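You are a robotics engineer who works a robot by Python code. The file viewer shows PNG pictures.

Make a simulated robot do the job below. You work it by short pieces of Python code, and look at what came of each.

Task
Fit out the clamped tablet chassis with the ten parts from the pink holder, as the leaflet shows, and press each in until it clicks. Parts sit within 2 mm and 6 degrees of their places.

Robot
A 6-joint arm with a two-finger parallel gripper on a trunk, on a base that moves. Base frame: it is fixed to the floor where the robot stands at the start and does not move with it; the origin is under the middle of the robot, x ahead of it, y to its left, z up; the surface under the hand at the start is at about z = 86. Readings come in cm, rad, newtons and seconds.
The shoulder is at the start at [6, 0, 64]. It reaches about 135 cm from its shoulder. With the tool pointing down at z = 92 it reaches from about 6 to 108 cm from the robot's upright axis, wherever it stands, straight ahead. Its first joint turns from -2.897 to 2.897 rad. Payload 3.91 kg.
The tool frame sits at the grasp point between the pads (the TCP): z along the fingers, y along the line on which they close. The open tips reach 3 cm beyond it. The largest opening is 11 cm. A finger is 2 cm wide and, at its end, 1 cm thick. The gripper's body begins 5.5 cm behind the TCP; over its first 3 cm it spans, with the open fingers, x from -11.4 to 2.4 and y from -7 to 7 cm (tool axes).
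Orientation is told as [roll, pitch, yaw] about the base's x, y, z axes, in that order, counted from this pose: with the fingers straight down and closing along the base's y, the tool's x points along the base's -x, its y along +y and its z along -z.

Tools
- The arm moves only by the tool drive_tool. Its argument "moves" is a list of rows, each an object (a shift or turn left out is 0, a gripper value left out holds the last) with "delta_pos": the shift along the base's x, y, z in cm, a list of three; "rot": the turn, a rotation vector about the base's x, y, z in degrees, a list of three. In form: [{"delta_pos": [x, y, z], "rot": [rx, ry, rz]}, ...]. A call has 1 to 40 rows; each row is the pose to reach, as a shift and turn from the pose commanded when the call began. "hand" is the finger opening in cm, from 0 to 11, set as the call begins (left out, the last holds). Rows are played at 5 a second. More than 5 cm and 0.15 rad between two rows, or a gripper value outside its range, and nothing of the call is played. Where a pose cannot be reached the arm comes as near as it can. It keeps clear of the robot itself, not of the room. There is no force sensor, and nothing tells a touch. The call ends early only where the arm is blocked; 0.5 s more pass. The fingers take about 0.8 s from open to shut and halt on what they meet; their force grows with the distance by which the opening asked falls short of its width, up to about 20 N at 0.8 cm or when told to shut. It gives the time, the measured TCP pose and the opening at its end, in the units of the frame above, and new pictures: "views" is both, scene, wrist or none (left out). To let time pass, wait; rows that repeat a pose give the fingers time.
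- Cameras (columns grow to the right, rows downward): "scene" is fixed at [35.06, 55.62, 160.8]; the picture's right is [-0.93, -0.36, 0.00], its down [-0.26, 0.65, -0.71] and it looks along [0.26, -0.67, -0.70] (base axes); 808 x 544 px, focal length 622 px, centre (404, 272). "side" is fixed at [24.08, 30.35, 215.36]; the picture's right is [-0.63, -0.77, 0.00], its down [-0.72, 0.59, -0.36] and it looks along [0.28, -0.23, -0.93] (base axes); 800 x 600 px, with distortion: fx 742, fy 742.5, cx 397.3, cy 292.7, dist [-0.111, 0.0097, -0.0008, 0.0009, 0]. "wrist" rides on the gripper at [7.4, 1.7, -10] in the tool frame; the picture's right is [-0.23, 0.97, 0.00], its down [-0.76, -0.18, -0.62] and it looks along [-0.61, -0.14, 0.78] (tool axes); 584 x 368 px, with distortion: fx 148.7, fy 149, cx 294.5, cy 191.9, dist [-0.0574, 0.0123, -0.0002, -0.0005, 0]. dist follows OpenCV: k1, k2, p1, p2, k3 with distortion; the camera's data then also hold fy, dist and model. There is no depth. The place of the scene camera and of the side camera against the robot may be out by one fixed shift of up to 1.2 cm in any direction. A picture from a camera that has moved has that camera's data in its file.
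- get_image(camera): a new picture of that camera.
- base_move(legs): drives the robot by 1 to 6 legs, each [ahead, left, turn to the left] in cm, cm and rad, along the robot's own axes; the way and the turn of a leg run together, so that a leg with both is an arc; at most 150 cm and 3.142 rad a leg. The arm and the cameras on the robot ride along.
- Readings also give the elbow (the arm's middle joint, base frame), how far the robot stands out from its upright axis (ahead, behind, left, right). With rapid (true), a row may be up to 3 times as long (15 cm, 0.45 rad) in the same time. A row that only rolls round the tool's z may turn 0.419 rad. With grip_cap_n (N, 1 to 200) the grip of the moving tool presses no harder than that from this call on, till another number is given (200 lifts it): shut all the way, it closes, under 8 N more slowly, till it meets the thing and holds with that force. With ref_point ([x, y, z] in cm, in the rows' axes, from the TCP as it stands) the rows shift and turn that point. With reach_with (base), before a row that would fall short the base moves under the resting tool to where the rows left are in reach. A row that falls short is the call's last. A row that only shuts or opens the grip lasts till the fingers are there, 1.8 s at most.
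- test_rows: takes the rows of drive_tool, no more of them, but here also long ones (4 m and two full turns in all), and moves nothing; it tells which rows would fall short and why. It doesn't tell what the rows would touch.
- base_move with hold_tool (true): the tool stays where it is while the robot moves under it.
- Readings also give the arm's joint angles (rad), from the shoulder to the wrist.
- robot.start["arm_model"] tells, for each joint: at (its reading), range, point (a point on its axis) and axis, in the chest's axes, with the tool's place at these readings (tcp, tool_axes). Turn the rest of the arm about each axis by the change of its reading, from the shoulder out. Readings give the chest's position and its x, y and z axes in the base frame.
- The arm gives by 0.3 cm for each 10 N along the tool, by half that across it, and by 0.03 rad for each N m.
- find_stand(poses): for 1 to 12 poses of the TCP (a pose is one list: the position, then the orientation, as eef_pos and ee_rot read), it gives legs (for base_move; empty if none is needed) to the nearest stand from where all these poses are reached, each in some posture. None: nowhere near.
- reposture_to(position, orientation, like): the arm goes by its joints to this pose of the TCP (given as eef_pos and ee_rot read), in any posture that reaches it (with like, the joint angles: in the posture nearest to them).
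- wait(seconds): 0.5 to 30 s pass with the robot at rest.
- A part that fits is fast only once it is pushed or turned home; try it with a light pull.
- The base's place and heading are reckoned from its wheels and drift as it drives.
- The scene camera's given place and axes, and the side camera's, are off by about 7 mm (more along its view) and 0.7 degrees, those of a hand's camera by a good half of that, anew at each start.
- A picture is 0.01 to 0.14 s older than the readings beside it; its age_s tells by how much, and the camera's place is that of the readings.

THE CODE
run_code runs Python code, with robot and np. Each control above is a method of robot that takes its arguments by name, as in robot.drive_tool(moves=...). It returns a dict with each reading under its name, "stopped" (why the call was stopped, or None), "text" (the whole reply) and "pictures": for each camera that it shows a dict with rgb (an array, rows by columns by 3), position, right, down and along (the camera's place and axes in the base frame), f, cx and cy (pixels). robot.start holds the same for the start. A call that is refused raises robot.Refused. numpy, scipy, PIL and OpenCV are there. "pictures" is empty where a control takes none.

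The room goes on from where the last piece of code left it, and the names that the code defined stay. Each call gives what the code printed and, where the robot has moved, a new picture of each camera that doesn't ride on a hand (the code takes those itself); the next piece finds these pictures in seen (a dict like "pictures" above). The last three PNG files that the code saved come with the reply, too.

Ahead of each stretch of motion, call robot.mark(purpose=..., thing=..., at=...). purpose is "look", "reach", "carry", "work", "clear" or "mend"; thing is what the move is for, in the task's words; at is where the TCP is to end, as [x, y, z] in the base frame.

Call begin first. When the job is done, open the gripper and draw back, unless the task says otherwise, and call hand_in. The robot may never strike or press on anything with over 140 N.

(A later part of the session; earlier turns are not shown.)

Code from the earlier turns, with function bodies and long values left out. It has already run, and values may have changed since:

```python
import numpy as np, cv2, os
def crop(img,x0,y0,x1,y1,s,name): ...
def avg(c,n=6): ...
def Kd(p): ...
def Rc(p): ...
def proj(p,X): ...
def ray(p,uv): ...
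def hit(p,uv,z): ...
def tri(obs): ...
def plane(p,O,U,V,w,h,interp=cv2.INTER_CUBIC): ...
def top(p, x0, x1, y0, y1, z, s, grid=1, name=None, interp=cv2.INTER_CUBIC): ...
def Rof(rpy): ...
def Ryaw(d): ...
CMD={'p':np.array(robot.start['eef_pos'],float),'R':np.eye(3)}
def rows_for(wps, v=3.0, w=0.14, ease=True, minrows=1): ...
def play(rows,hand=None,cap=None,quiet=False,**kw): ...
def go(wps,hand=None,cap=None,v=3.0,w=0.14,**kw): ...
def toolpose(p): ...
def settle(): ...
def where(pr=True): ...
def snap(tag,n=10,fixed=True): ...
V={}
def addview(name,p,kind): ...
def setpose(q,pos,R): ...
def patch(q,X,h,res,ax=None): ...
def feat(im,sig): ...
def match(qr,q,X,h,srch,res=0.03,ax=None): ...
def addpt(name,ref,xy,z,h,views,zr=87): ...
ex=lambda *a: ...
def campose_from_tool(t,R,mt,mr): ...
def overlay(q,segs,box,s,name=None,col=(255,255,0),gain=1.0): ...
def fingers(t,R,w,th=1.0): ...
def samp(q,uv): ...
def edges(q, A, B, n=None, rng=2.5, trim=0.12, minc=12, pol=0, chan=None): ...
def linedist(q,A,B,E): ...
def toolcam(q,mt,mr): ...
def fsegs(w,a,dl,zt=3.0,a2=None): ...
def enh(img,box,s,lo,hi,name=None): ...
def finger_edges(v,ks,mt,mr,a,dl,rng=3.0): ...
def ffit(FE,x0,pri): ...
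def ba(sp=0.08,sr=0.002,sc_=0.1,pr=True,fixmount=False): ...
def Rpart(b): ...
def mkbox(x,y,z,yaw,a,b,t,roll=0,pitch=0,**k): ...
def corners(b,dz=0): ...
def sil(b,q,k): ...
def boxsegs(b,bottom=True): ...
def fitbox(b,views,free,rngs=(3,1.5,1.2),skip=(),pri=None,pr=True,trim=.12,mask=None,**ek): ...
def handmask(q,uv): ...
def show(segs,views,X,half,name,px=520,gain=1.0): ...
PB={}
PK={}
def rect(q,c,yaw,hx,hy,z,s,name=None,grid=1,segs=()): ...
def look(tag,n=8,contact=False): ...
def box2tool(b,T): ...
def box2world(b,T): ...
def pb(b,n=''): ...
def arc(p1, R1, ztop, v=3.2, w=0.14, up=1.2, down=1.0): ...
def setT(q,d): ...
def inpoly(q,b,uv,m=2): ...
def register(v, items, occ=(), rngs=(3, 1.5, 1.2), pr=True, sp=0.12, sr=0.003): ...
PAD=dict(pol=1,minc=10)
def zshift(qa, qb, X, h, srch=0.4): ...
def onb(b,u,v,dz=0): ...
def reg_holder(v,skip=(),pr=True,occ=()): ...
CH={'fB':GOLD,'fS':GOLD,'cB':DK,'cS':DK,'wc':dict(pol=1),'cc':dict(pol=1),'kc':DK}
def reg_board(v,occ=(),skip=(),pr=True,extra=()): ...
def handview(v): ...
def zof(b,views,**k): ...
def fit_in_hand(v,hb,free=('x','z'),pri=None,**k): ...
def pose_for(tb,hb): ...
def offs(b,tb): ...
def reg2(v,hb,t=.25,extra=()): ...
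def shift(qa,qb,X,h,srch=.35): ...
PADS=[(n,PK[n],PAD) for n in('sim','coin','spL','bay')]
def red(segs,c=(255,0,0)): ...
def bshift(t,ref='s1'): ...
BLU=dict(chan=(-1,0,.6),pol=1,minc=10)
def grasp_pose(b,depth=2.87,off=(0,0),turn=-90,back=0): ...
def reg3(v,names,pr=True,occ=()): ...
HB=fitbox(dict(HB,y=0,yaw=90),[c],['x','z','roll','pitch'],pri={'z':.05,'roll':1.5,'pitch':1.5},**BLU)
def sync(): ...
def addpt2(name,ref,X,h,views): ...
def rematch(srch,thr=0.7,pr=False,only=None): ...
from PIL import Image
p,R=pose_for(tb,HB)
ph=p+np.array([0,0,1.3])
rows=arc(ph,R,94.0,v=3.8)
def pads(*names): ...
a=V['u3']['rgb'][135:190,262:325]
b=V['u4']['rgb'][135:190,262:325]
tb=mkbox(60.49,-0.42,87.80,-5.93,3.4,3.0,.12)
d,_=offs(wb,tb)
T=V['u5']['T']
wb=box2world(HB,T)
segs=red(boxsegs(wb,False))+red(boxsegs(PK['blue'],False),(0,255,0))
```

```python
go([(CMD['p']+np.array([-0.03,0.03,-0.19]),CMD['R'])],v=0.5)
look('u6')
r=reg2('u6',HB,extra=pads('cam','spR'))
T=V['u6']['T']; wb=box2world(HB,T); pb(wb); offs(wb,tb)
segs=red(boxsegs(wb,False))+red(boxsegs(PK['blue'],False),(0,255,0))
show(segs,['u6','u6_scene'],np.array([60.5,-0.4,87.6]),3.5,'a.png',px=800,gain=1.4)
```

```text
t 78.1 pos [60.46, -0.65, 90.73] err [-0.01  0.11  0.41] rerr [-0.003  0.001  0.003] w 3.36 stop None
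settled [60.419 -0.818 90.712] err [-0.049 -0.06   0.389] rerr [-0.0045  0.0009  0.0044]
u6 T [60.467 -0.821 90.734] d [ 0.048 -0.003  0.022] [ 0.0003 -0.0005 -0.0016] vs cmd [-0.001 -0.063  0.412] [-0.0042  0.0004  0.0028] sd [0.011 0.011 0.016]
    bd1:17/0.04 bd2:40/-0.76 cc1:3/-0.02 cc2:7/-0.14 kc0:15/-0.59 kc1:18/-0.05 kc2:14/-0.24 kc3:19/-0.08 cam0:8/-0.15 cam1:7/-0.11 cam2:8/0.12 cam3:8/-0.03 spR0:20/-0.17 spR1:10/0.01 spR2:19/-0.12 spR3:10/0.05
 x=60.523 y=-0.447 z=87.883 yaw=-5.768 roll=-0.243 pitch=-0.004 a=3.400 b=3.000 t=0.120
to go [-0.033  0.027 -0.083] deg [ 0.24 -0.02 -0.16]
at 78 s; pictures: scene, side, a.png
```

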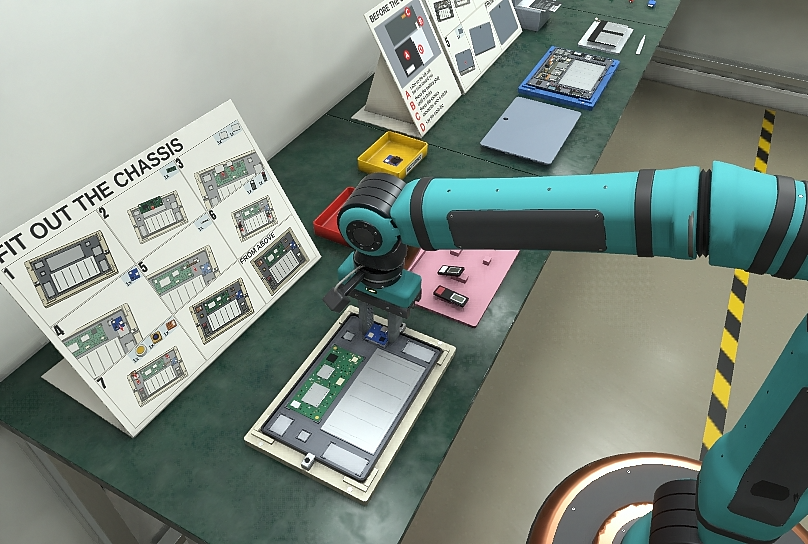

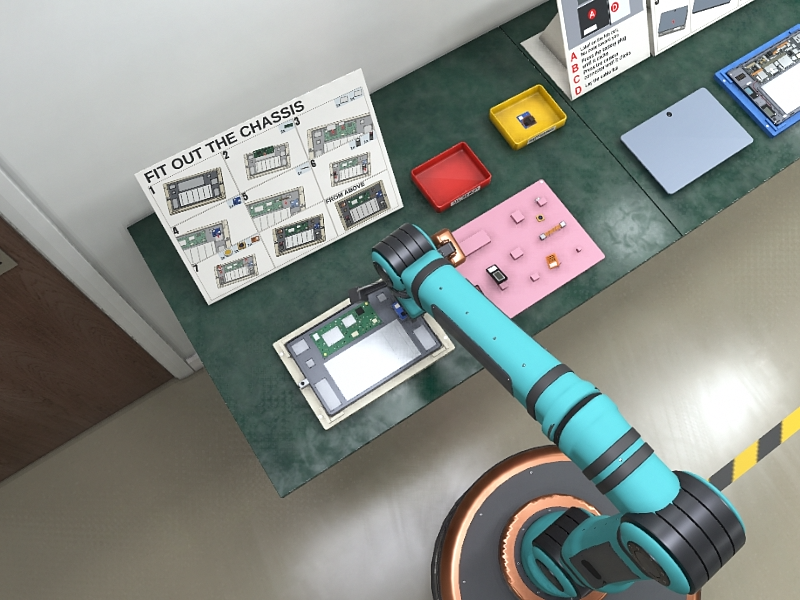

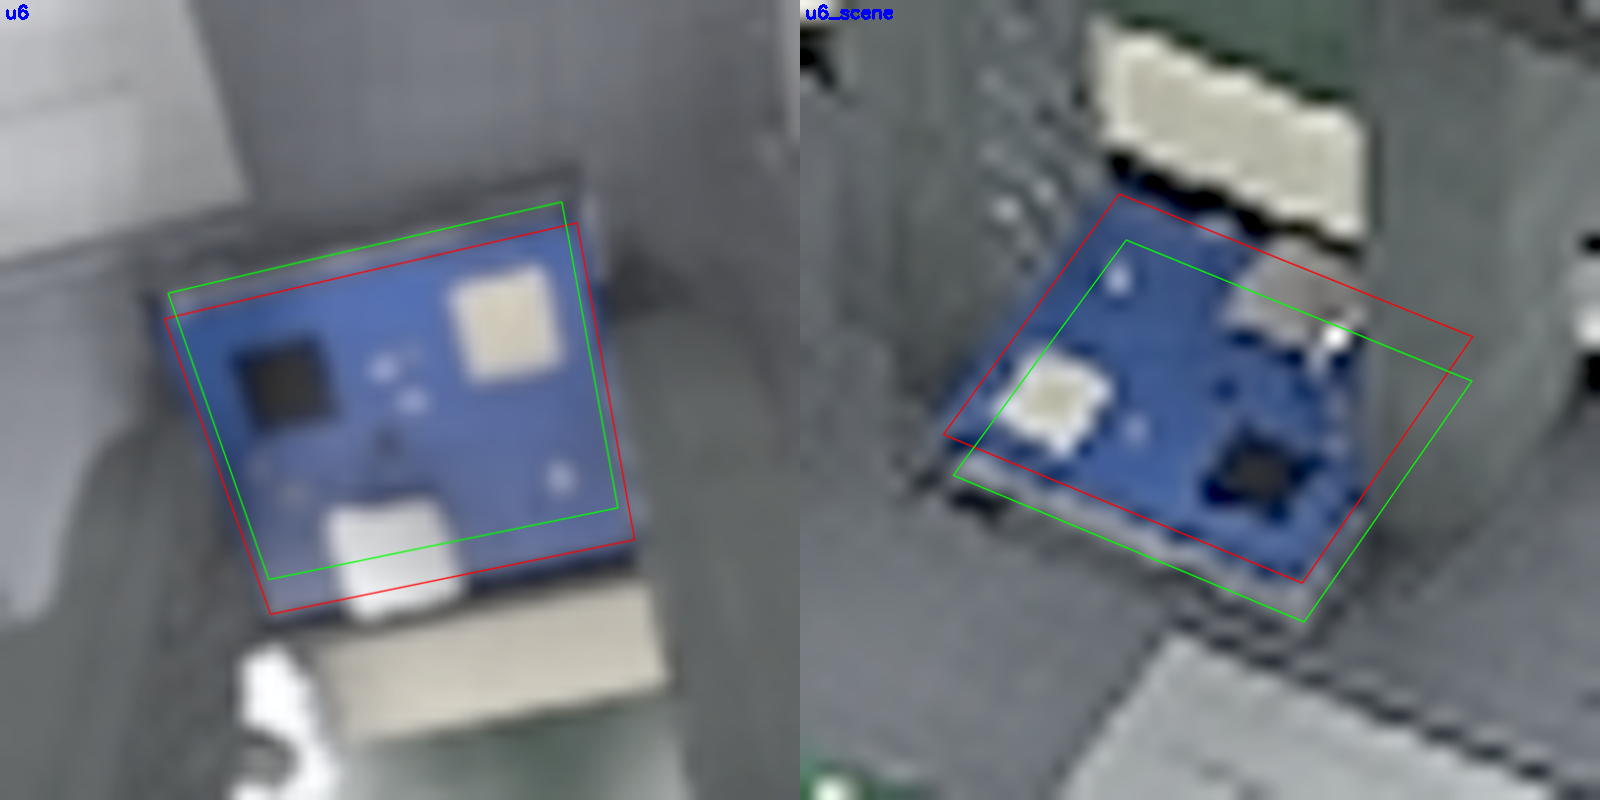

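```python
go([(CMD['p']+np.array([-0.01,0.02,0.30]),CMD['R'])],v=0.5)
robot.mark(purpose='clear',thing='blue board',at=[float(x) for x in CMD['p']])
play([(CMD['p'],CMD['R'])],hand=3.9)
look('u7')
r=reg2('u7',HB,extra=pads('cam','spR'))
T=V['u7']['T']
bb=mkbox(60.49,-0.42,87.63,-5.93,3.4,3.0,.12)
segs=red(boxsegs(bb,False))
show(segs,['u7','u7_scene'],np.array([60.5,-0.4,87.6]),3.5,'a.png',px=800,gain=1.4)
```

```text
t 79.5 pos [60.33, -0.6, 90.76] err [-0.13  0.14  0.14] rerr [ 0.    -0.001  0.002] w 3.34 stop None
t 80.1 pos [60.3, -0.57, 90.74] err [-0.16  0.17  0.12] rerr [-0.001  0.     0.001] w 3.97 stop None
settled [60.253 -0.748 90.773] err [-0.206 -0.009  0.151] rerr [0.001  0.002  0.0022]
u7 T [60.386 -0.785 90.716] d [ 0.134 -0.037 -0.058] [-0.0003 -0.0004 -0.0008] vs cmd [-0.072 -0.047  0.093] [0.0008 0.0016 0.0014] sd [0.011 0.011 0.016]
    bd1:17/0.03 bd2:38/-0.79 cc1:4/0.03 cc2:7/-0.16 kc0:15/-0.55 kc1:18/-0.04 kc2:14/-0.24 kc3:18/-0.06 cam0:6/-0.17 cam1:7/-0.10 cam2:8/0.13 cam3:8/-0.15 spR0:20/-0.20 spR1:10/-0.01 spR2:17/-0.08 spR3:9/0.09
at 80 s; pictures: scene, side, a.png
```

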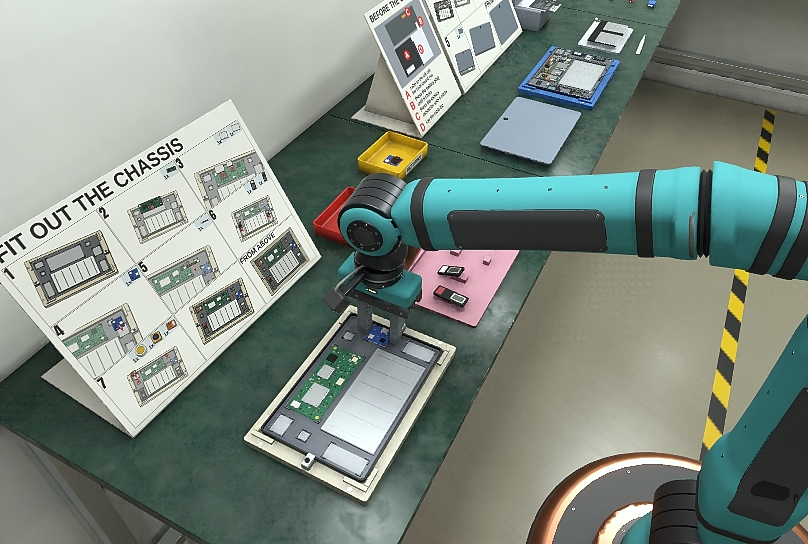

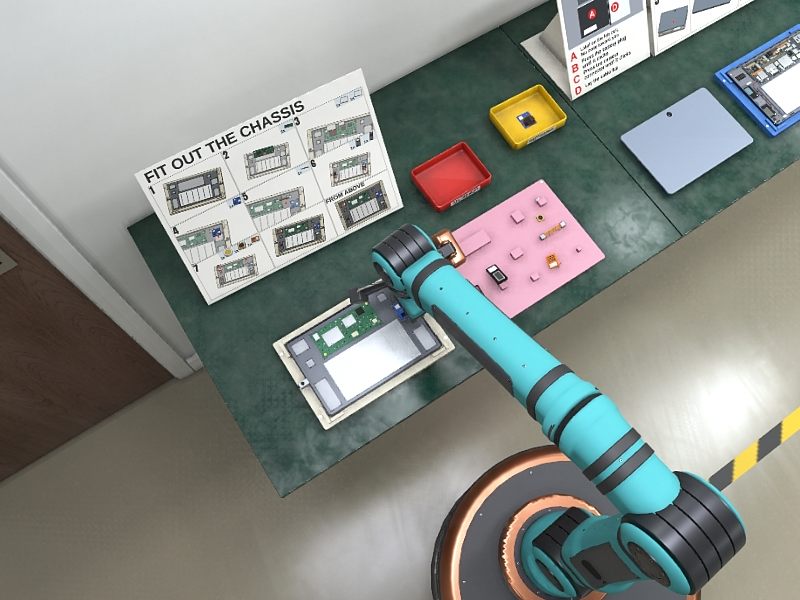

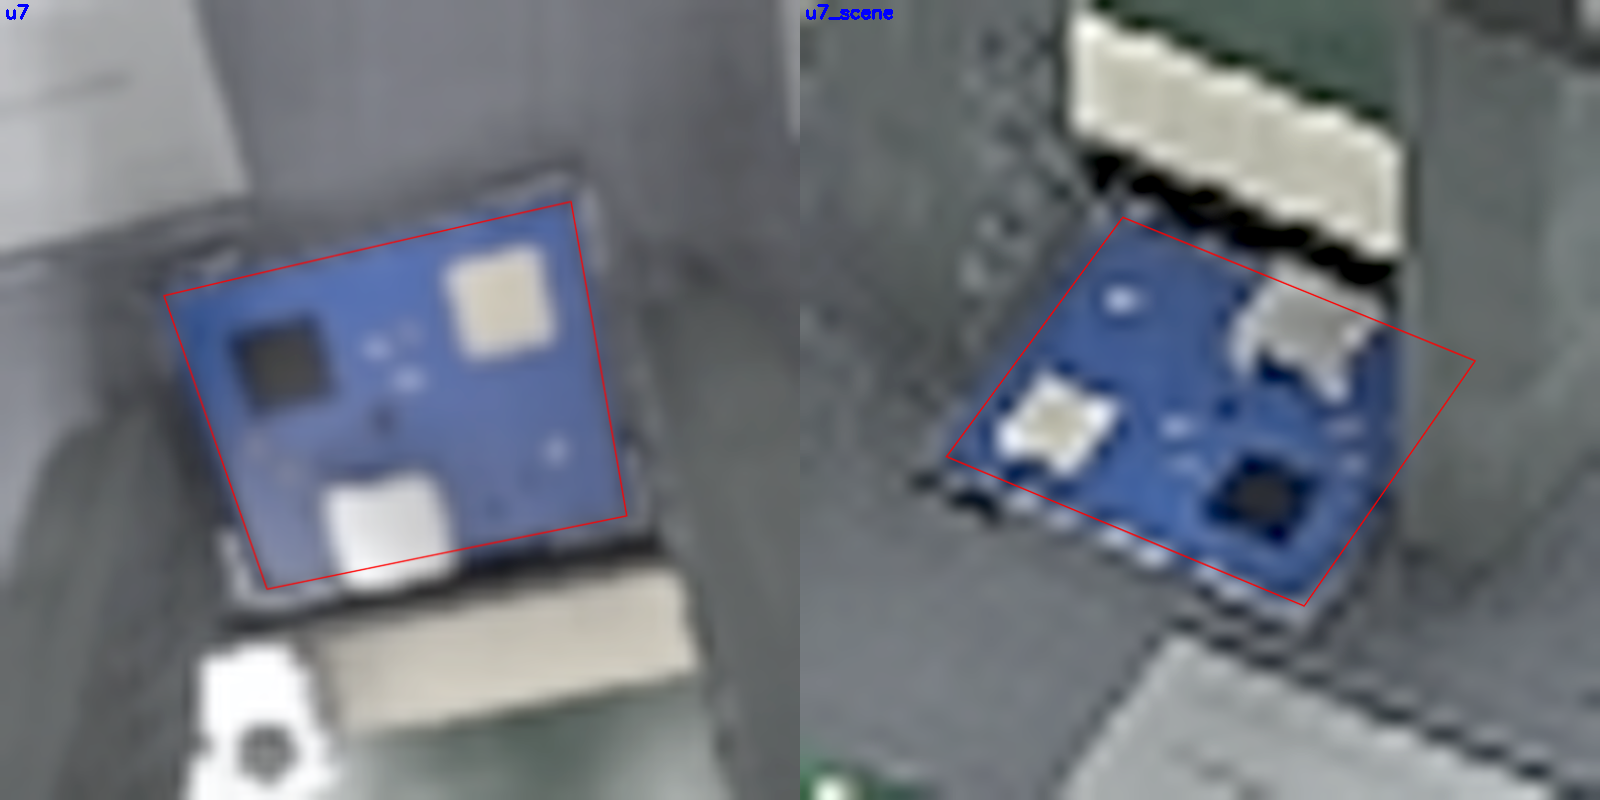

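```python
vs=['u7','u7_scene']
bb=fitbox(bb,vs,['x','y','z','yaw'],**BLU)
c=onb(bb,1.0,0.85,0.12)
sk2=mkbox(c[0],c[1],c[2],-5.93,0.72,0.8,0)
sk2=fitbox(sk2,vs,['x','y','z','a','b'],chan=(1,0,0),pol=1,trim=0.1)
c=onb(bb,-0.95,0.7,0.08)
ch2=mkbox(c[0],c[1],c[2],-5.93,0.72,0.72,0)
ch2=fitbox(ch2,vs,['x','y','z','a','b'],chan=(0,0,1),pol=-1,trim=0.1)
c=onb(bb,-0.3,-1.15,0.3)
usb=mkbox(c[0],c[1],c[2],-5.93,0.9,0.8,0)
usb=fitbox(usb,vs,['x','y','z','a','b'],chan=(1,0,0),pol=1,trim=0.1)
Rc=Ryaw(-5.93)
for n,b in [('sk2',sk2),('ch2',ch2),('usb',usb)]:
    print(n,Rc.T@(np.array([b['x'],b['y'],b['z']])-np.array([bb['x'],bb['y'],bb['z']])))
segs=red(boxsegs(bb,False))+red(boxsegs(sk2,False)+boxsegs(ch2,False)+boxsegs(usb,False),(0,255,0))
show(segs,vs,np.array([60.5,-0.4,87.6]),3.0,'a.png',px=800,gain=1.2)
```

```text
x=60.521±0.010 y=-0.415±0.023 z=87.719±0.041 yaw=-4.736±0.487
    u70:24/-0.07 u71:6/0.49 u72:5/-0.17 u73:16/0.12 u7_scene0:13/-0.16 u7_scene1:7/-0.05 u7_scene2:7/-0.75 u7_scene3:10/-0.18
x=61.562±0.007 y=0.314±0.021 z=87.770±0.042 a=0.755±0.013 b=0.849±0.015
    u70:5/0.02 u71:5/0.02 u72:5/0.03 u73:5/-0.02 u7_scene0:3/0.18 u7_scene1:3/-0.05 u7_scene2:3/-0.13 u7_scene3:3/0.02
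x=59.665±0.009 y=0.377±0.018 z=87.739±0.036 a=0.792±0.013 b=0.798±0.015
    u70:5/-0.01 u71:5/0.00 u72:5/0.02 u73:5/-0.01 u7_scene0:3/0.17 u7_scene1:3/-0.01 u7_scene2:3/-0.02 u7_scene3:3/0.06
x=60.004±0.011 y=-1.344±0.030 z=87.973±0.046 a=0.984±0.016 b=1.035±0.019
    u70:6/-0.00 u71:6/-0.02 u72:6/0.03 u73:6/-0.02 u7_scene0:4/0.17 u7_scene1:3/0.13 u7_scene2:4/-0.18 u7_scene3:3/0.12
sk2 [0.95991527 0.83194909 0.0510393 ]
ch2 [-0.93288699  0.69939591  0.0200065 ]
usb [-0.41866214 -0.9779098   0.25454568]
Traceback (most recent call last):
  File "code76", line 16, in <module>
    show(segs,vs,np.array([60.5,-0.4,87.6]),3.0,'a.png',px=800,gain=1.2)
    ~~~~^^^^^^^^^^^^^^^^^^^^^^^^^^^^^^^^^^^^^^^^^^^^^^^^^^^^^^^^^^^^^^^^
  File "code17", line 56, in show
    c=proj(q,X); r=int(np.ceil(max(np.abs(proj(q,np.array(X)+half*d)-c).max() for d in np.r_[np.eye(3)[:2],-np.eye(3)[:2]])))
  File "code3", line 12, in proj
    Y=(X.reshape(-1,3)-p['position'])@Rc(p).T
                                      ~~^^^
TypeError: 'numpy.ndarray' object is not callable
at 80 s; pictures: none, as the robot has not moved
```

```python
def Rc(p): return np.array([p['right'],p['down'],p['along']],float)
import types,dis
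used=set()
def gl(co):
    s=set(i.argval for i in dis.get_instructions(co) if i.opname=='LOAD_GLOBAL')
    for c_ in co.co_consts:
        if isinstance(c_,types.CodeType): s|=gl(c_)
    return s
for n,f in list(globals().items()):
    if isinstance(f,types.FunctionType) and f.__code__.co_filename.startswith('code'): used|=gl(f.__code__)
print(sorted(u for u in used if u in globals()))
RCH=Ryaw(-5.93)
show(segs,vs,np.array([60.5,-0.4,87.6]),3.0,'a.png',px=800,gain=1.2)
```

```text
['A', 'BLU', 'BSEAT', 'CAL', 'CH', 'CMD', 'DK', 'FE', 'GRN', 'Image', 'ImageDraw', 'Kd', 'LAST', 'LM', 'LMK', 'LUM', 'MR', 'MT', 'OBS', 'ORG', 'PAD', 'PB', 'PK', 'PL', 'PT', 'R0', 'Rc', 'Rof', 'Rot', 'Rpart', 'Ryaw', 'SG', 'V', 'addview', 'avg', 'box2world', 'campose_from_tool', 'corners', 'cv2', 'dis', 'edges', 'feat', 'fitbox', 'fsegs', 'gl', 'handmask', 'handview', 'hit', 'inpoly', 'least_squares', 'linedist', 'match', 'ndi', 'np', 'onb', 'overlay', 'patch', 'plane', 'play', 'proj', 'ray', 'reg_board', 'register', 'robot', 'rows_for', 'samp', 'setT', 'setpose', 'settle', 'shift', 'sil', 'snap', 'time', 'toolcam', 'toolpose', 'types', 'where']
at 80 s; pictures: a.png
```

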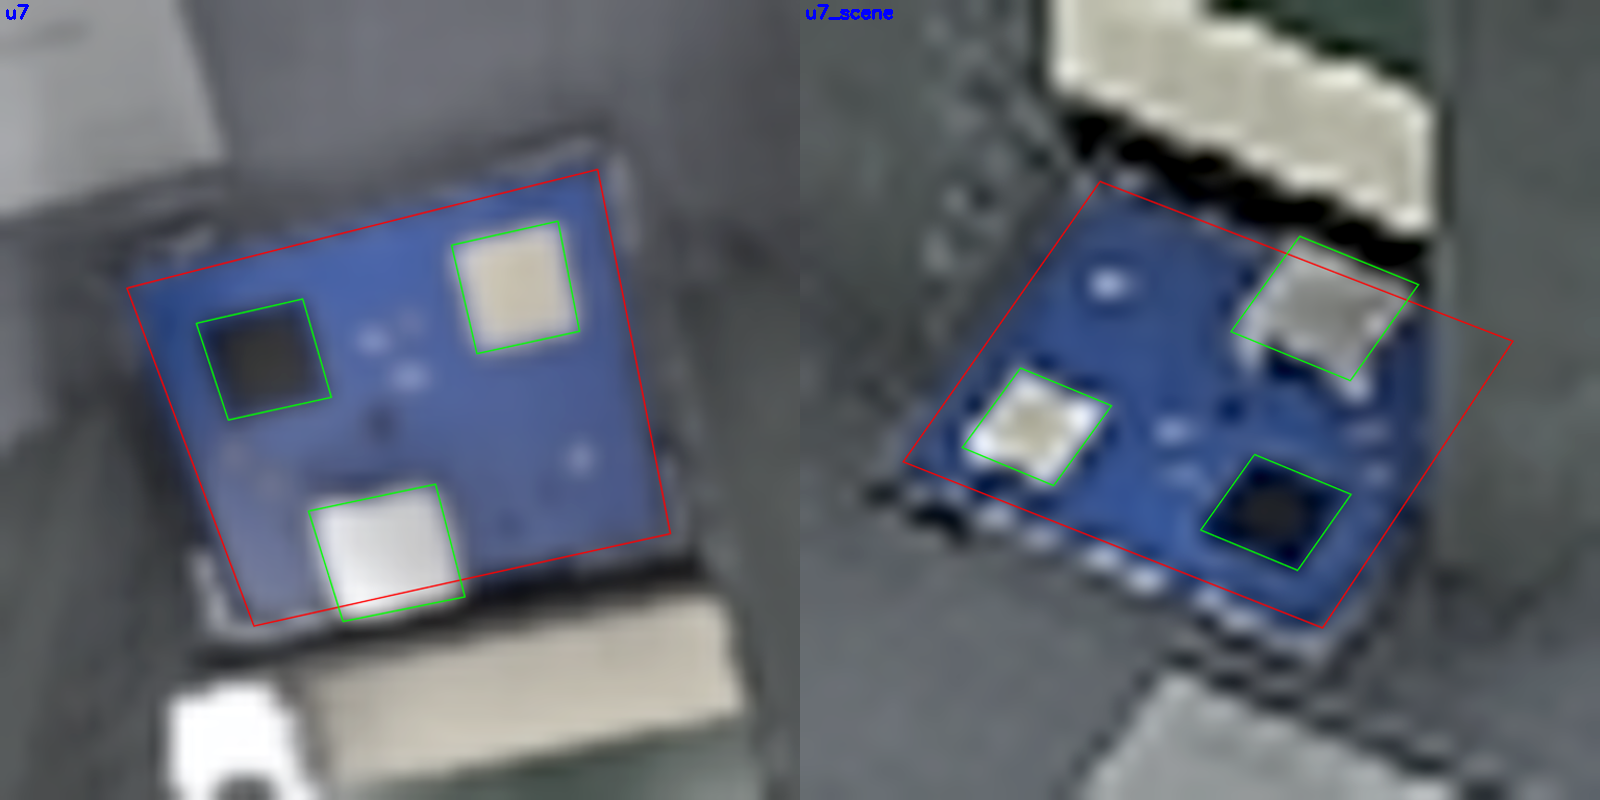

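```python
pc=np.array([60.50,-0.42,0])+RCH@np.array([0.05,0.6,0])
pc=pc+np.array([0.05,0.04,0])   # arm offset
Rv=Ryaw(-95.93)
robot.mark(purpose='work',thing='blue board',at=[float(pc[0]),float(pc[1]),90.7])
go([(np.array([CMD['p'][0],CMD['p'][1]+0.15,91.5]),Rv)],v=1.0)
go([(np.array([pc[0],pc[1],91.7]),Rv),(np.array([pc[0],pc[1],91.2]),Rv)],hand=0,cap=12,v=0.6)
look('u8')
reg2('u8',HB,extra=pads('cam','spR'))
T=V['u8']['T']; print(RCH.T@(T[0]-np.array([60.5,-0.42,0])))
show(red(fingers(*T,V['u8']['w']+.18))+red(boxsegs(usb,False),(0,255,0)),['u8','u8_scene'],np.array([60.5,-0.4,87.6]),3.0,'a.png',px=800,gain=1.2)
```

```text
t 80.9 pos [60.33, -0.61, 91.8] err [-0.13 -0.02  0.3 ] rerr [-0.004  0.004  0.002] w 3.97 stop None
t 82.1 pos [60.49, 0.29, 91.43] err [-0.17  0.08  0.23] rerr [-0.002  0.002  0.002] w 0.93 stop None
settled [6.0422e+01 7.9000e-02 9.1395e+01] err [-0.24  -0.133  0.195] rerr [-0.0033  0.0036  0.0008]
u8 T [60.441  0.155 91.415] d [0.019 0.076 0.02 ] [ 0.0027 -0.002   0.0005] vs cmd [-0.221 -0.056  0.215] [-0.0006  0.0016  0.0014] sd [0.012 0.013 0.015]
    bd1:21/0.05 bd2:40/-0.69 bd3:17/0.13 cc0:6/-0.46 cc1:13/-0.06 cc2:6/-0.41 cc3:14/-0.21 kc0:13/-0.39 kc1:15/-0.03 kc2:12/-0.17 kc3:15/0.07 cam0:7/-0.01 cam1:7/-0.05 cam2:7/-0.00 cam3:7/0.08 spR0:19/-0.04 spR1:9/0.08 spR2:18/-0.01 spR3:9/-0.20
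[-0.11802638  0.56625464 91.41508993]
at 82 s; pictures: scene, side, a.png
```

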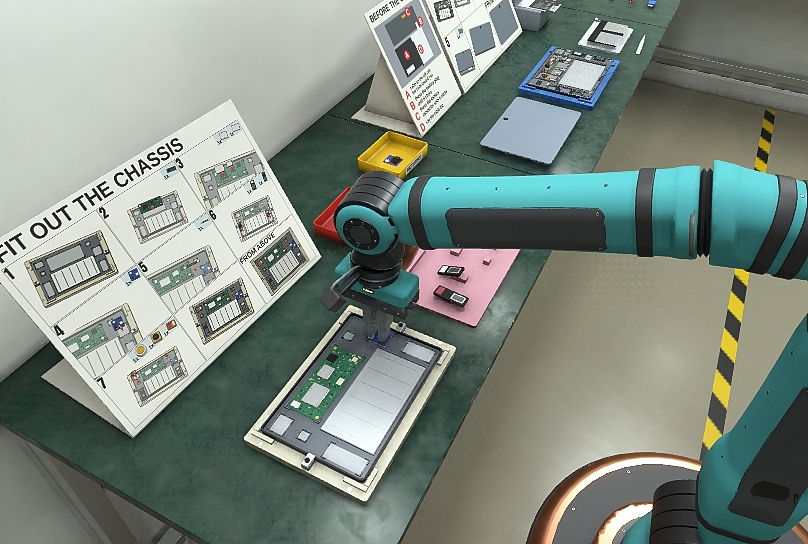

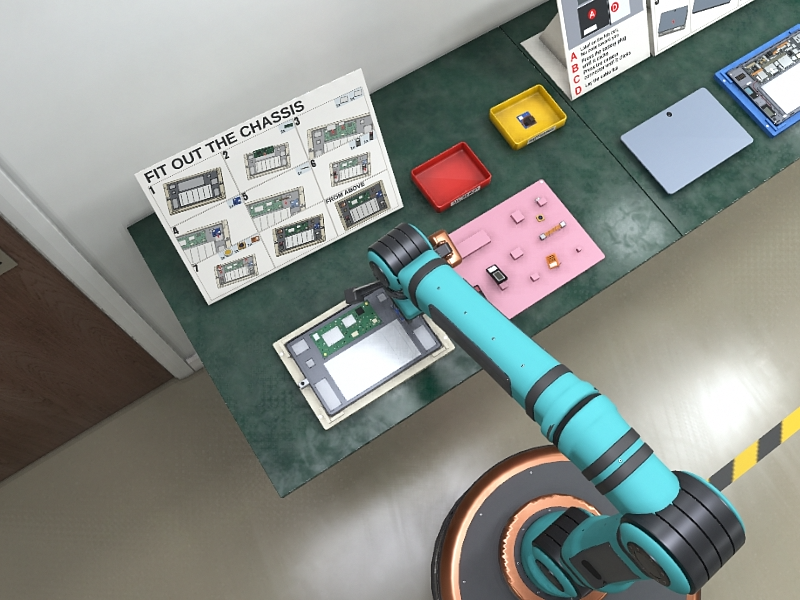

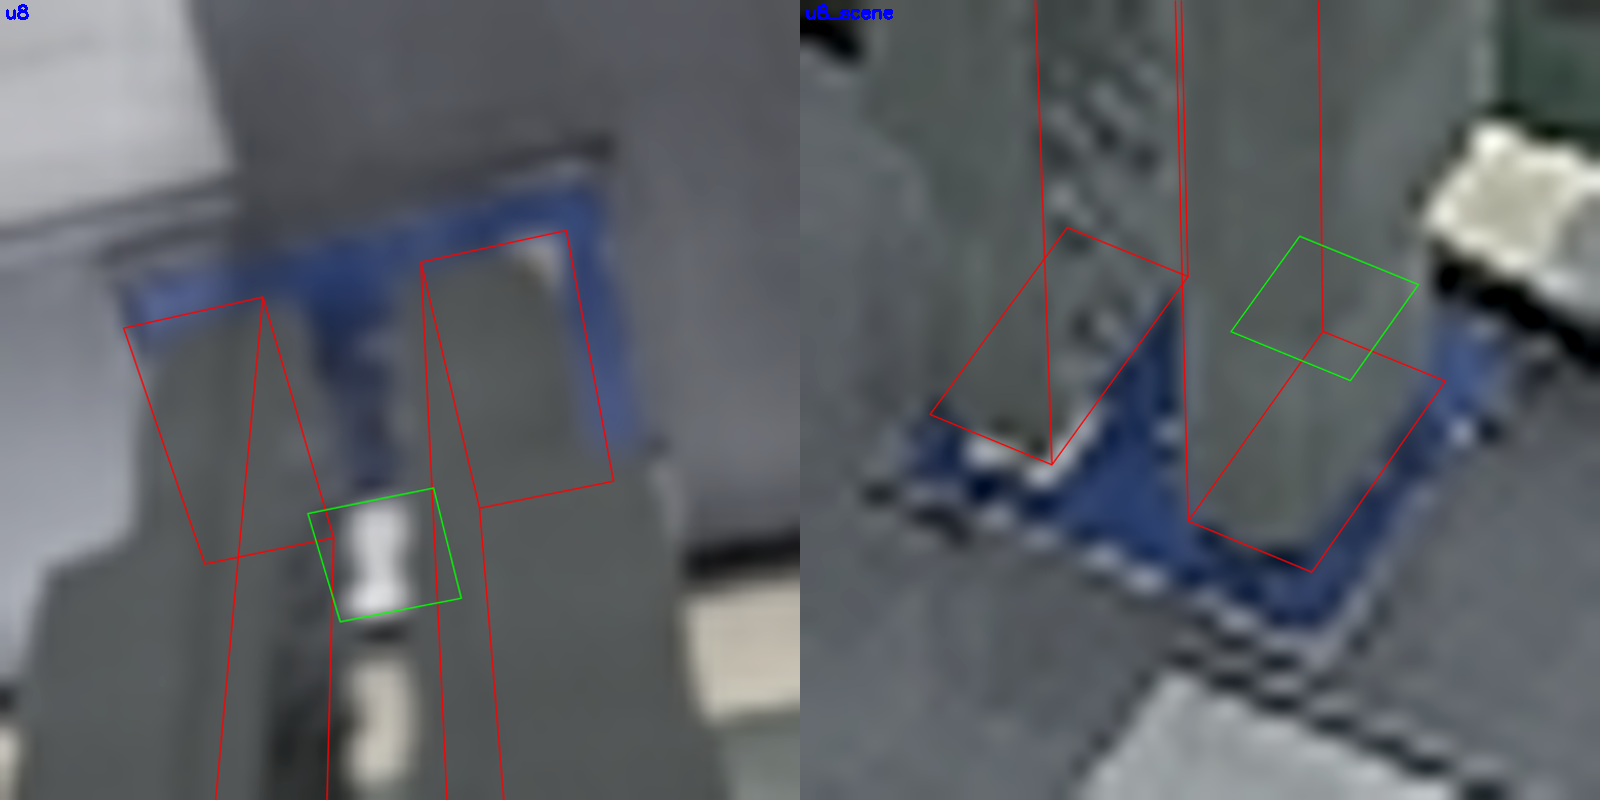

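```python
print(V['u8']['w'], robot.get_image(camera='wrist')['gripper_width'] if 'gripper_width' in robot.start else [k for k in robot.start])
p0=CMD['p']+np.array([0.12,0.06,0])
play([(np.array([p0[0],p0[1],z]),Rv) for z in (90.8,90.45,90.2,90.0)])
look('u9',contact=True)
reg2('u9',HB,extra=pads('cam','spR'))
play([(np.array([p0[0],p0[1],z]),Rv) for z in (91.2,)]+[(np.array([p0[0]+0.1,p0[1]+0.6,92.6]),Rv)])
look('u10')
reg2('u10',HB,extra=pads('cam','spR'))
show([],['u7_scene','u10_scene'],np.array([60.5,-0.4,87.6]),3.0,'a.png',px=800,gain=1.2)
Image.fromarray(V['u10']['rgb']).resize((1168,736),Image.LANCZOS).save('b.png')
```

```text
0.93 ['stopped', 'text', 't', 'eef_pos', 'ee_rot', 'width', 'joint angles', 'elbow', 'robot x, y, heading', 'stands out', 'chest position', 'chest axes', 'pictures', 'arm_model']
t 83.2 pos [60.56, 0.41, 90.72] err [-0.22  0.14  0.72] rerr [-0.001  0.006  0.002] w 0.0 stop None
settled [60.673  0.248 90.783] err [-0.108 -0.024  0.783] rerr [-0.0037  0.0055  0.0036]
u9 T [60.679  0.279 90.679] d [ 0.006  0.031 -0.104] [ 0.0025 -0.0005 -0.0022] vs cmd [-0.102  0.007  0.679] [-0.0012  0.005   0.0014] sd [0.01  0.011 0.014]
    bd1:21/0.10 bd2:39/-0.69 bd3:17/0.19 cc0:7/-0.48 cc1:14/0.00 cc2:6/-0.40 cc3:14/-0.26 kc0:14/-0.43 kc1:15/-0.09 kc2:13/-0.29 kc3:16/-0.01 cam0:8/-0.10 cam1:7/-0.10 cam2:7/0.04 cam3:7/0.16 spR0:19/0.04 spR1:9/0.10 spR2:18/-0.03 spR3:9/-0.04
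t 84.1 pos [60.82, 0.92, 92.92] err [-0.06  0.05  0.32] rerr [-0.004  0.002  0.002] w 0.0 stop None
settled [60.932  0.773 92.768] err [ 0.05  -0.099  0.168] rerr [-0.0025  0.0029  0.0026]
u10 T [60.923  0.709 92.808] d [-0.009 -0.064  0.04 ] [ 0.0008 -0.0003 -0.0007] vs cmd [ 0.041 -0.163  0.208] [-0.0017  0.0025  0.0018] sd [0.015 0.016 0.017]
    bd1:26/0.08 bd2:38/-0.49 bd3:21/0.17 cc0:5/-0.30 cc1:11/-0.11 cc2:5/-0.27 cc3:11/-0.14 kc0:11/-0.39 kc1:13/-0.04 kc2:10/-0.23 kc3:13/-0.01 cam0:6/-0.09 cam1:6/-0.29 cam2:6/0.07 cam3:6/-0.08 spR0:17/-0.09 spR1:8/0.00 spR2:16/-0.07 spR3:8/-0.09
at 84 s; pictures: scene, side, a.png, b.png
```

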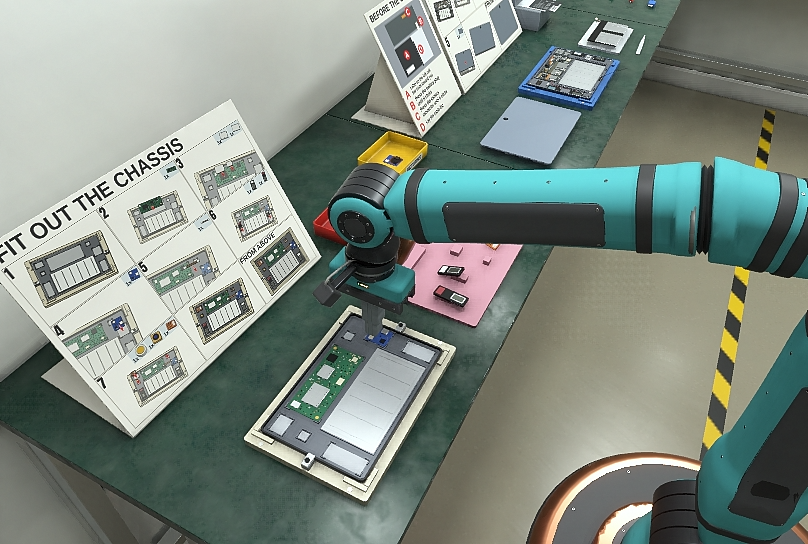

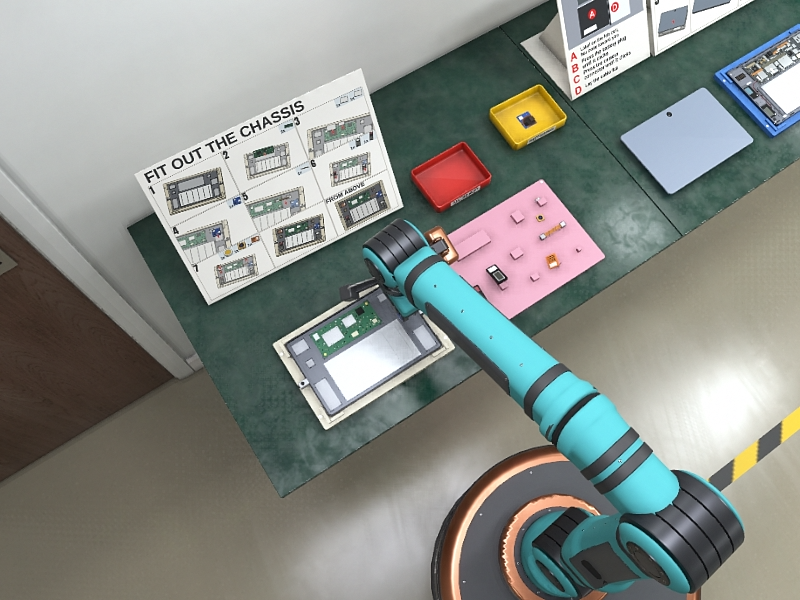

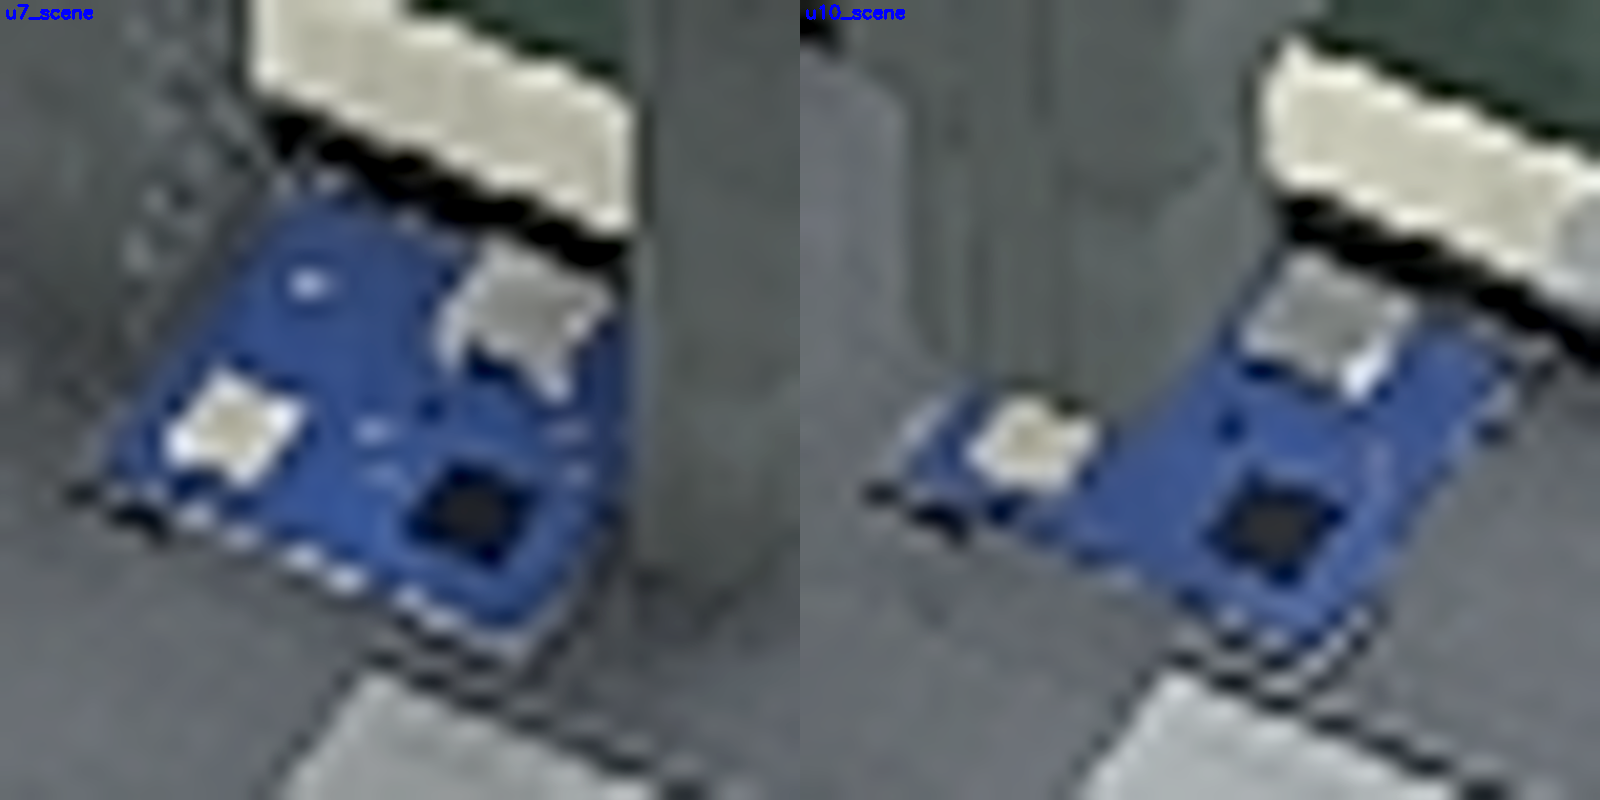

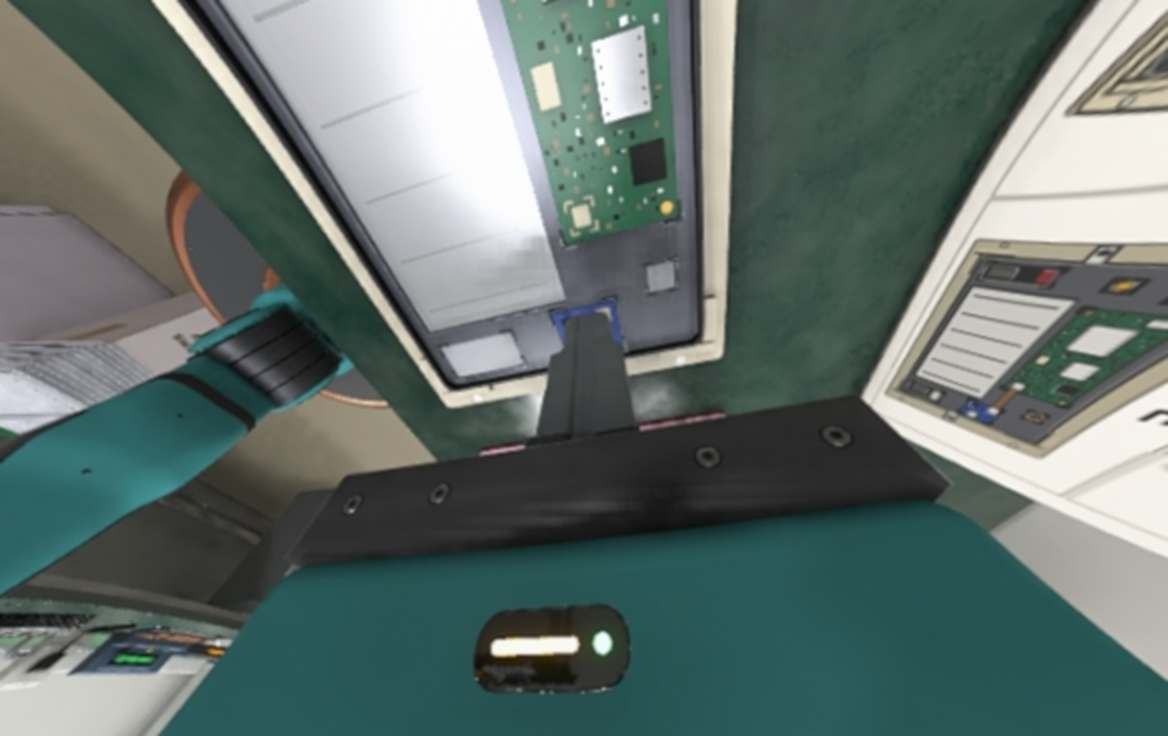

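```python
for n,b in [('chip',ch2),('usb',usb)]:
    print(n,shift(V['u7_scene'],V['u10_scene'],np.array([b['x'],b['y'],b['z']]),0.6))
pu=np.array([60.50,-0.42,0])+RCH@np.array([-0.41,-0.05,0])
robot.mark(purpose='work',thing='blue board',at=[float(pu[0]),float(pu[1]),90.78])
pcmd=pu+np.array([0.10,0.0,0])
go([(np.array([pcmd[0],pcmd[1],91.5]),Rv),(np.array([pcmd[0],pcmd[1],90.62]),Rv)],hand=1.6,v=0.7)
look('u11')
reg2('u11',HB,extra=pads('cam','spR'))
T=V['u11']['T']; print(RCH.T@(T[0]-np.array([60.5,-0.42,0])))
usb['z']=87.85
show(red(fingers(*T,V['u11']['w']+.1))+red(boxsegs(usb,False),(0,255,0)),['u11','u11_scene'],np.array([60.2,-0.8,87.6]),3.0,'a.png',px=800,gain=1.2)
```

```text
chip -0.032  0.135 (0.95)
usb -0.112  0.075 (0.78)
t 85.5 pos [60.11, -0.14, 90.97] err [-0.08  0.29  0.35] rerr [-0.004  0.004  0.002] w 1.6 stop None
settled [60.101 -0.509 90.822] err [-0.086 -0.081  0.202] rerr [-0.0039  0.0043  0.0017]
u11 T [60.175 -0.424 90.853] d [0.074 0.084 0.031] [ 0.0009 -0.0002  0.0001] vs cmd [-0.012  0.003  0.233] [-0.003   0.004   0.0018] sd [0.011 0.012 0.015]
    bd1:18/-0.00 bd2:40/-0.82 bd3:14/0.12 cc1:11/-0.11 cc2:6/-0.07 cc3:7/-0.03 kc0:14/-0.59 kc1:17/0.06 kc2:13/-0.20 kc3:17/-0.10 cam0:8/-0.05 cam1:7/-0.04 cam2:7/0.16 cam3:7/-0.06 spR0:20/-0.16 spR1:10/-0.07 spR2:18/-0.03 spR3:10/-0.03
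[-3.22788901e-01 -3.77369904e-02  9.08531023e+01]
at 86 s; pictures: scene, side, a.png
```

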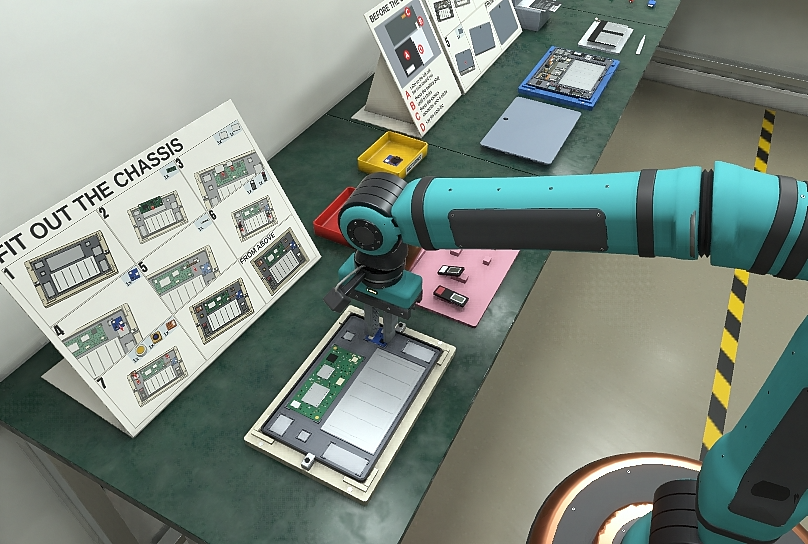

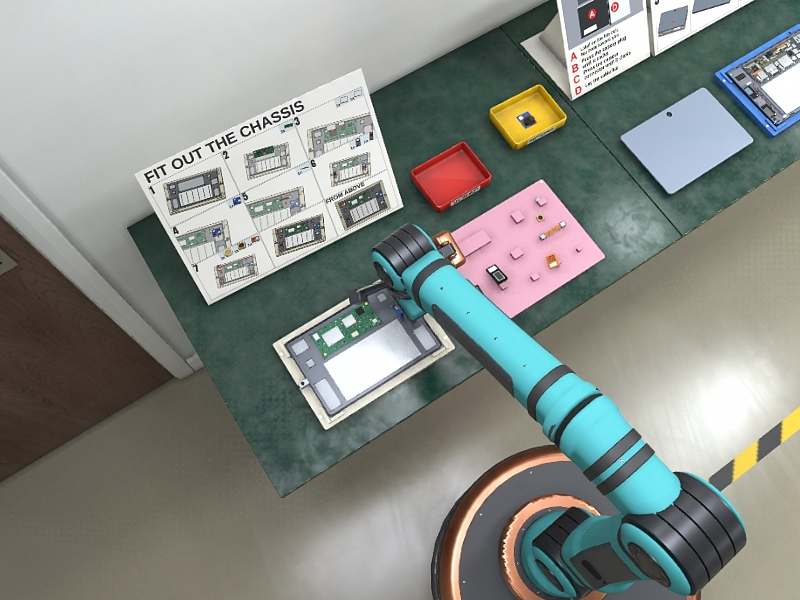

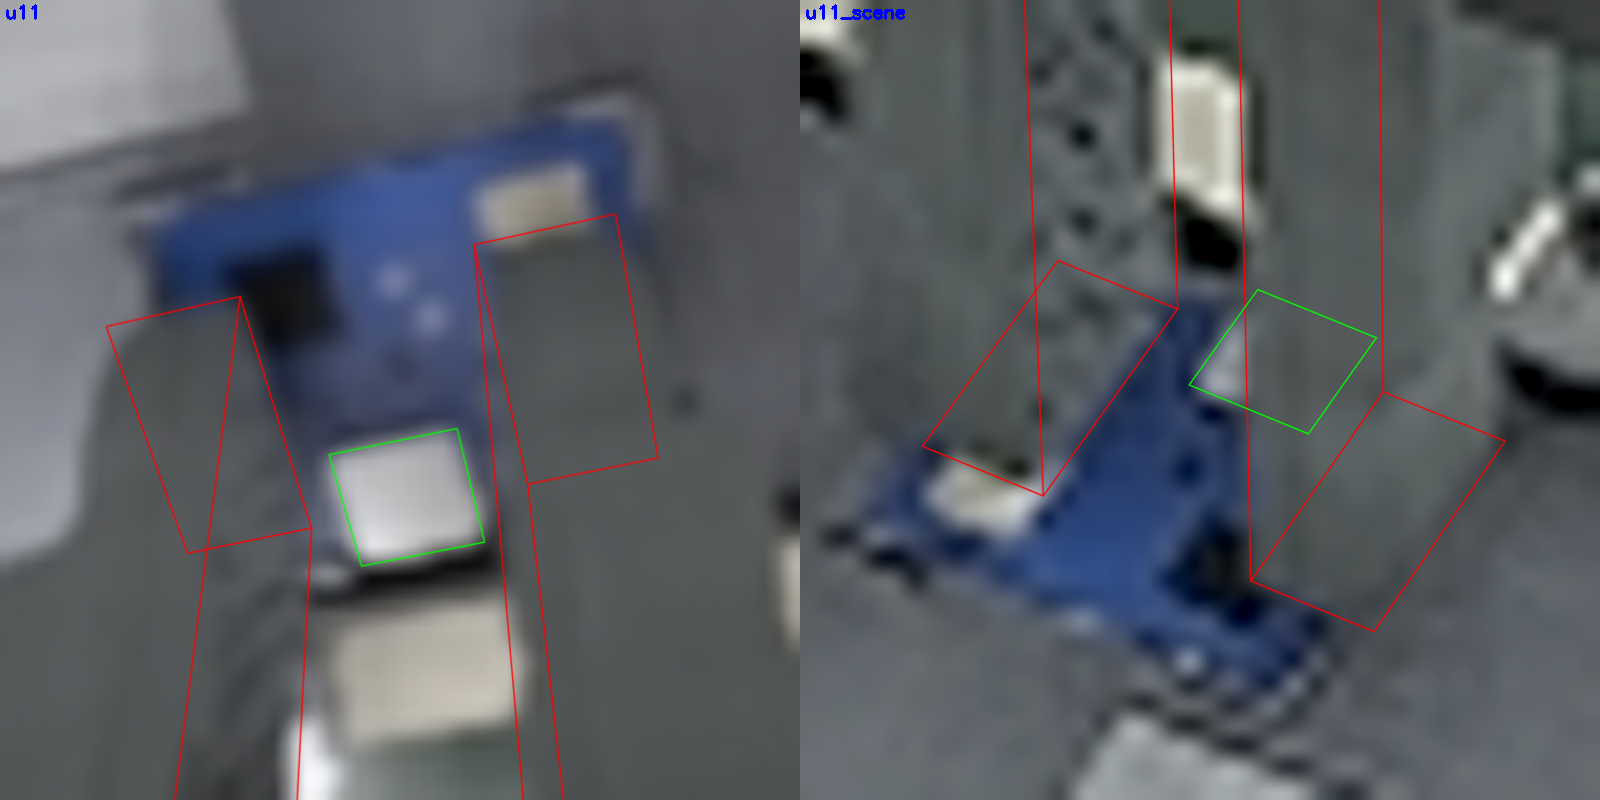

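```python
go([(CMD['p']+np.array([-0.08,0,-0.10]),Rv)],v=0.5)
play([(CMD['p'],Rv)],hand=0.4,cap=1)
look('u12',contact=True); reg2('u12',HB,extra=pads('cam','spR')); print('w',V['u12']['w'])
play([(CMD['p']+np.array([0,0,z]),Rv) for z in (0.25,0.5,0.8)])
look('u13'); reg2('u13',HB,extra=pads('cam','spR')); print('w',V['u13']['w'])
show([],['u10_scene','u12_scene','u13_scene'],np.array([60.5,-0.4,87.6]),3.0,'a.png',px=600,gain=1.2)
show([],['u11','u12','u13'],np.array([60.5,-0.4,87.6]),3.0,'b.png',px=600,gain=1.2)
```

```text
t 86.1 pos [60.16, -0.34, 90.76] err [0.05 0.09 0.24] rerr [-0.004  0.004  0.002] w 1.6 stop None
t 87.9 pos [60.04, -0.35, 90.79] err [-0.07  0.08  0.27] rerr [0.003 0.006 0.002] w 0.94 stop None
settled [60.054 -0.476 90.776] err [-0.053 -0.049  0.256] rerr [0.0011 0.0083 0.0007]
u12 T [60.091 -0.494 90.731] d [ 0.036 -0.017 -0.045] [ 0.0012 -0.0014  0.0004] vs cmd [-0.016 -0.066  0.211] [0.0023 0.0069 0.0011] sd [0.011 0.012 0.015]
    bd1:18/0.01 bd2:37/-0.83 cc1:9/-0.09 cc2:7/-0.15 cc3:6/-0.01 kc0:15/-0.49 kc1:17/0.09 kc2:13/-0.21 kc3:18/-0.04 cam0:8/-0.11 cam1:7/-0.13 cam2:7/0.15 cam3:7/-0.09 spR0:20/-0.20 spR1:10/-0.01 spR2:19/-0.06 spR3:10/-0.01
w 0.94
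t 88.9 pos [60.02, -0.41, 91.61] err [-0.09  0.02  0.29] rerr [0.002 0.002 0.002] w 0.43 stop None
settled [59.954 -0.651 91.44 ] err [-0.153 -0.224  0.12 ] rerr [0.0004 0.0035 0.0037]
u13 T [60.082 -0.571 91.432] d [ 0.128  0.08  -0.008] [ 0.0005  0.0007 -0.0019] vs cmd [-0.025 -0.143  0.112] [0.0009 0.0042 0.0018] sd [0.012 0.013 0.016]
    bd1:18/0.04 bd2:38/-0.83 bd3:14/0.06 cc1:11/-0.04 cc2:6/-0.03 cc3:8/-0.05 kc0:14/-0.48 kc1:15/0.06 kc2:13/-0.27 kc3:17/0.05 cam0:8/-0.11 cam1:7/-0.12 cam2:7/0.08 cam3:7/-0.08 spR0:19/-0.18 spR1:10/-0.07 spR2:18/-0.08 spR3:10/-0.05
w 0.43
at 89 s; pictures: scene, side, a.png, b.png
```

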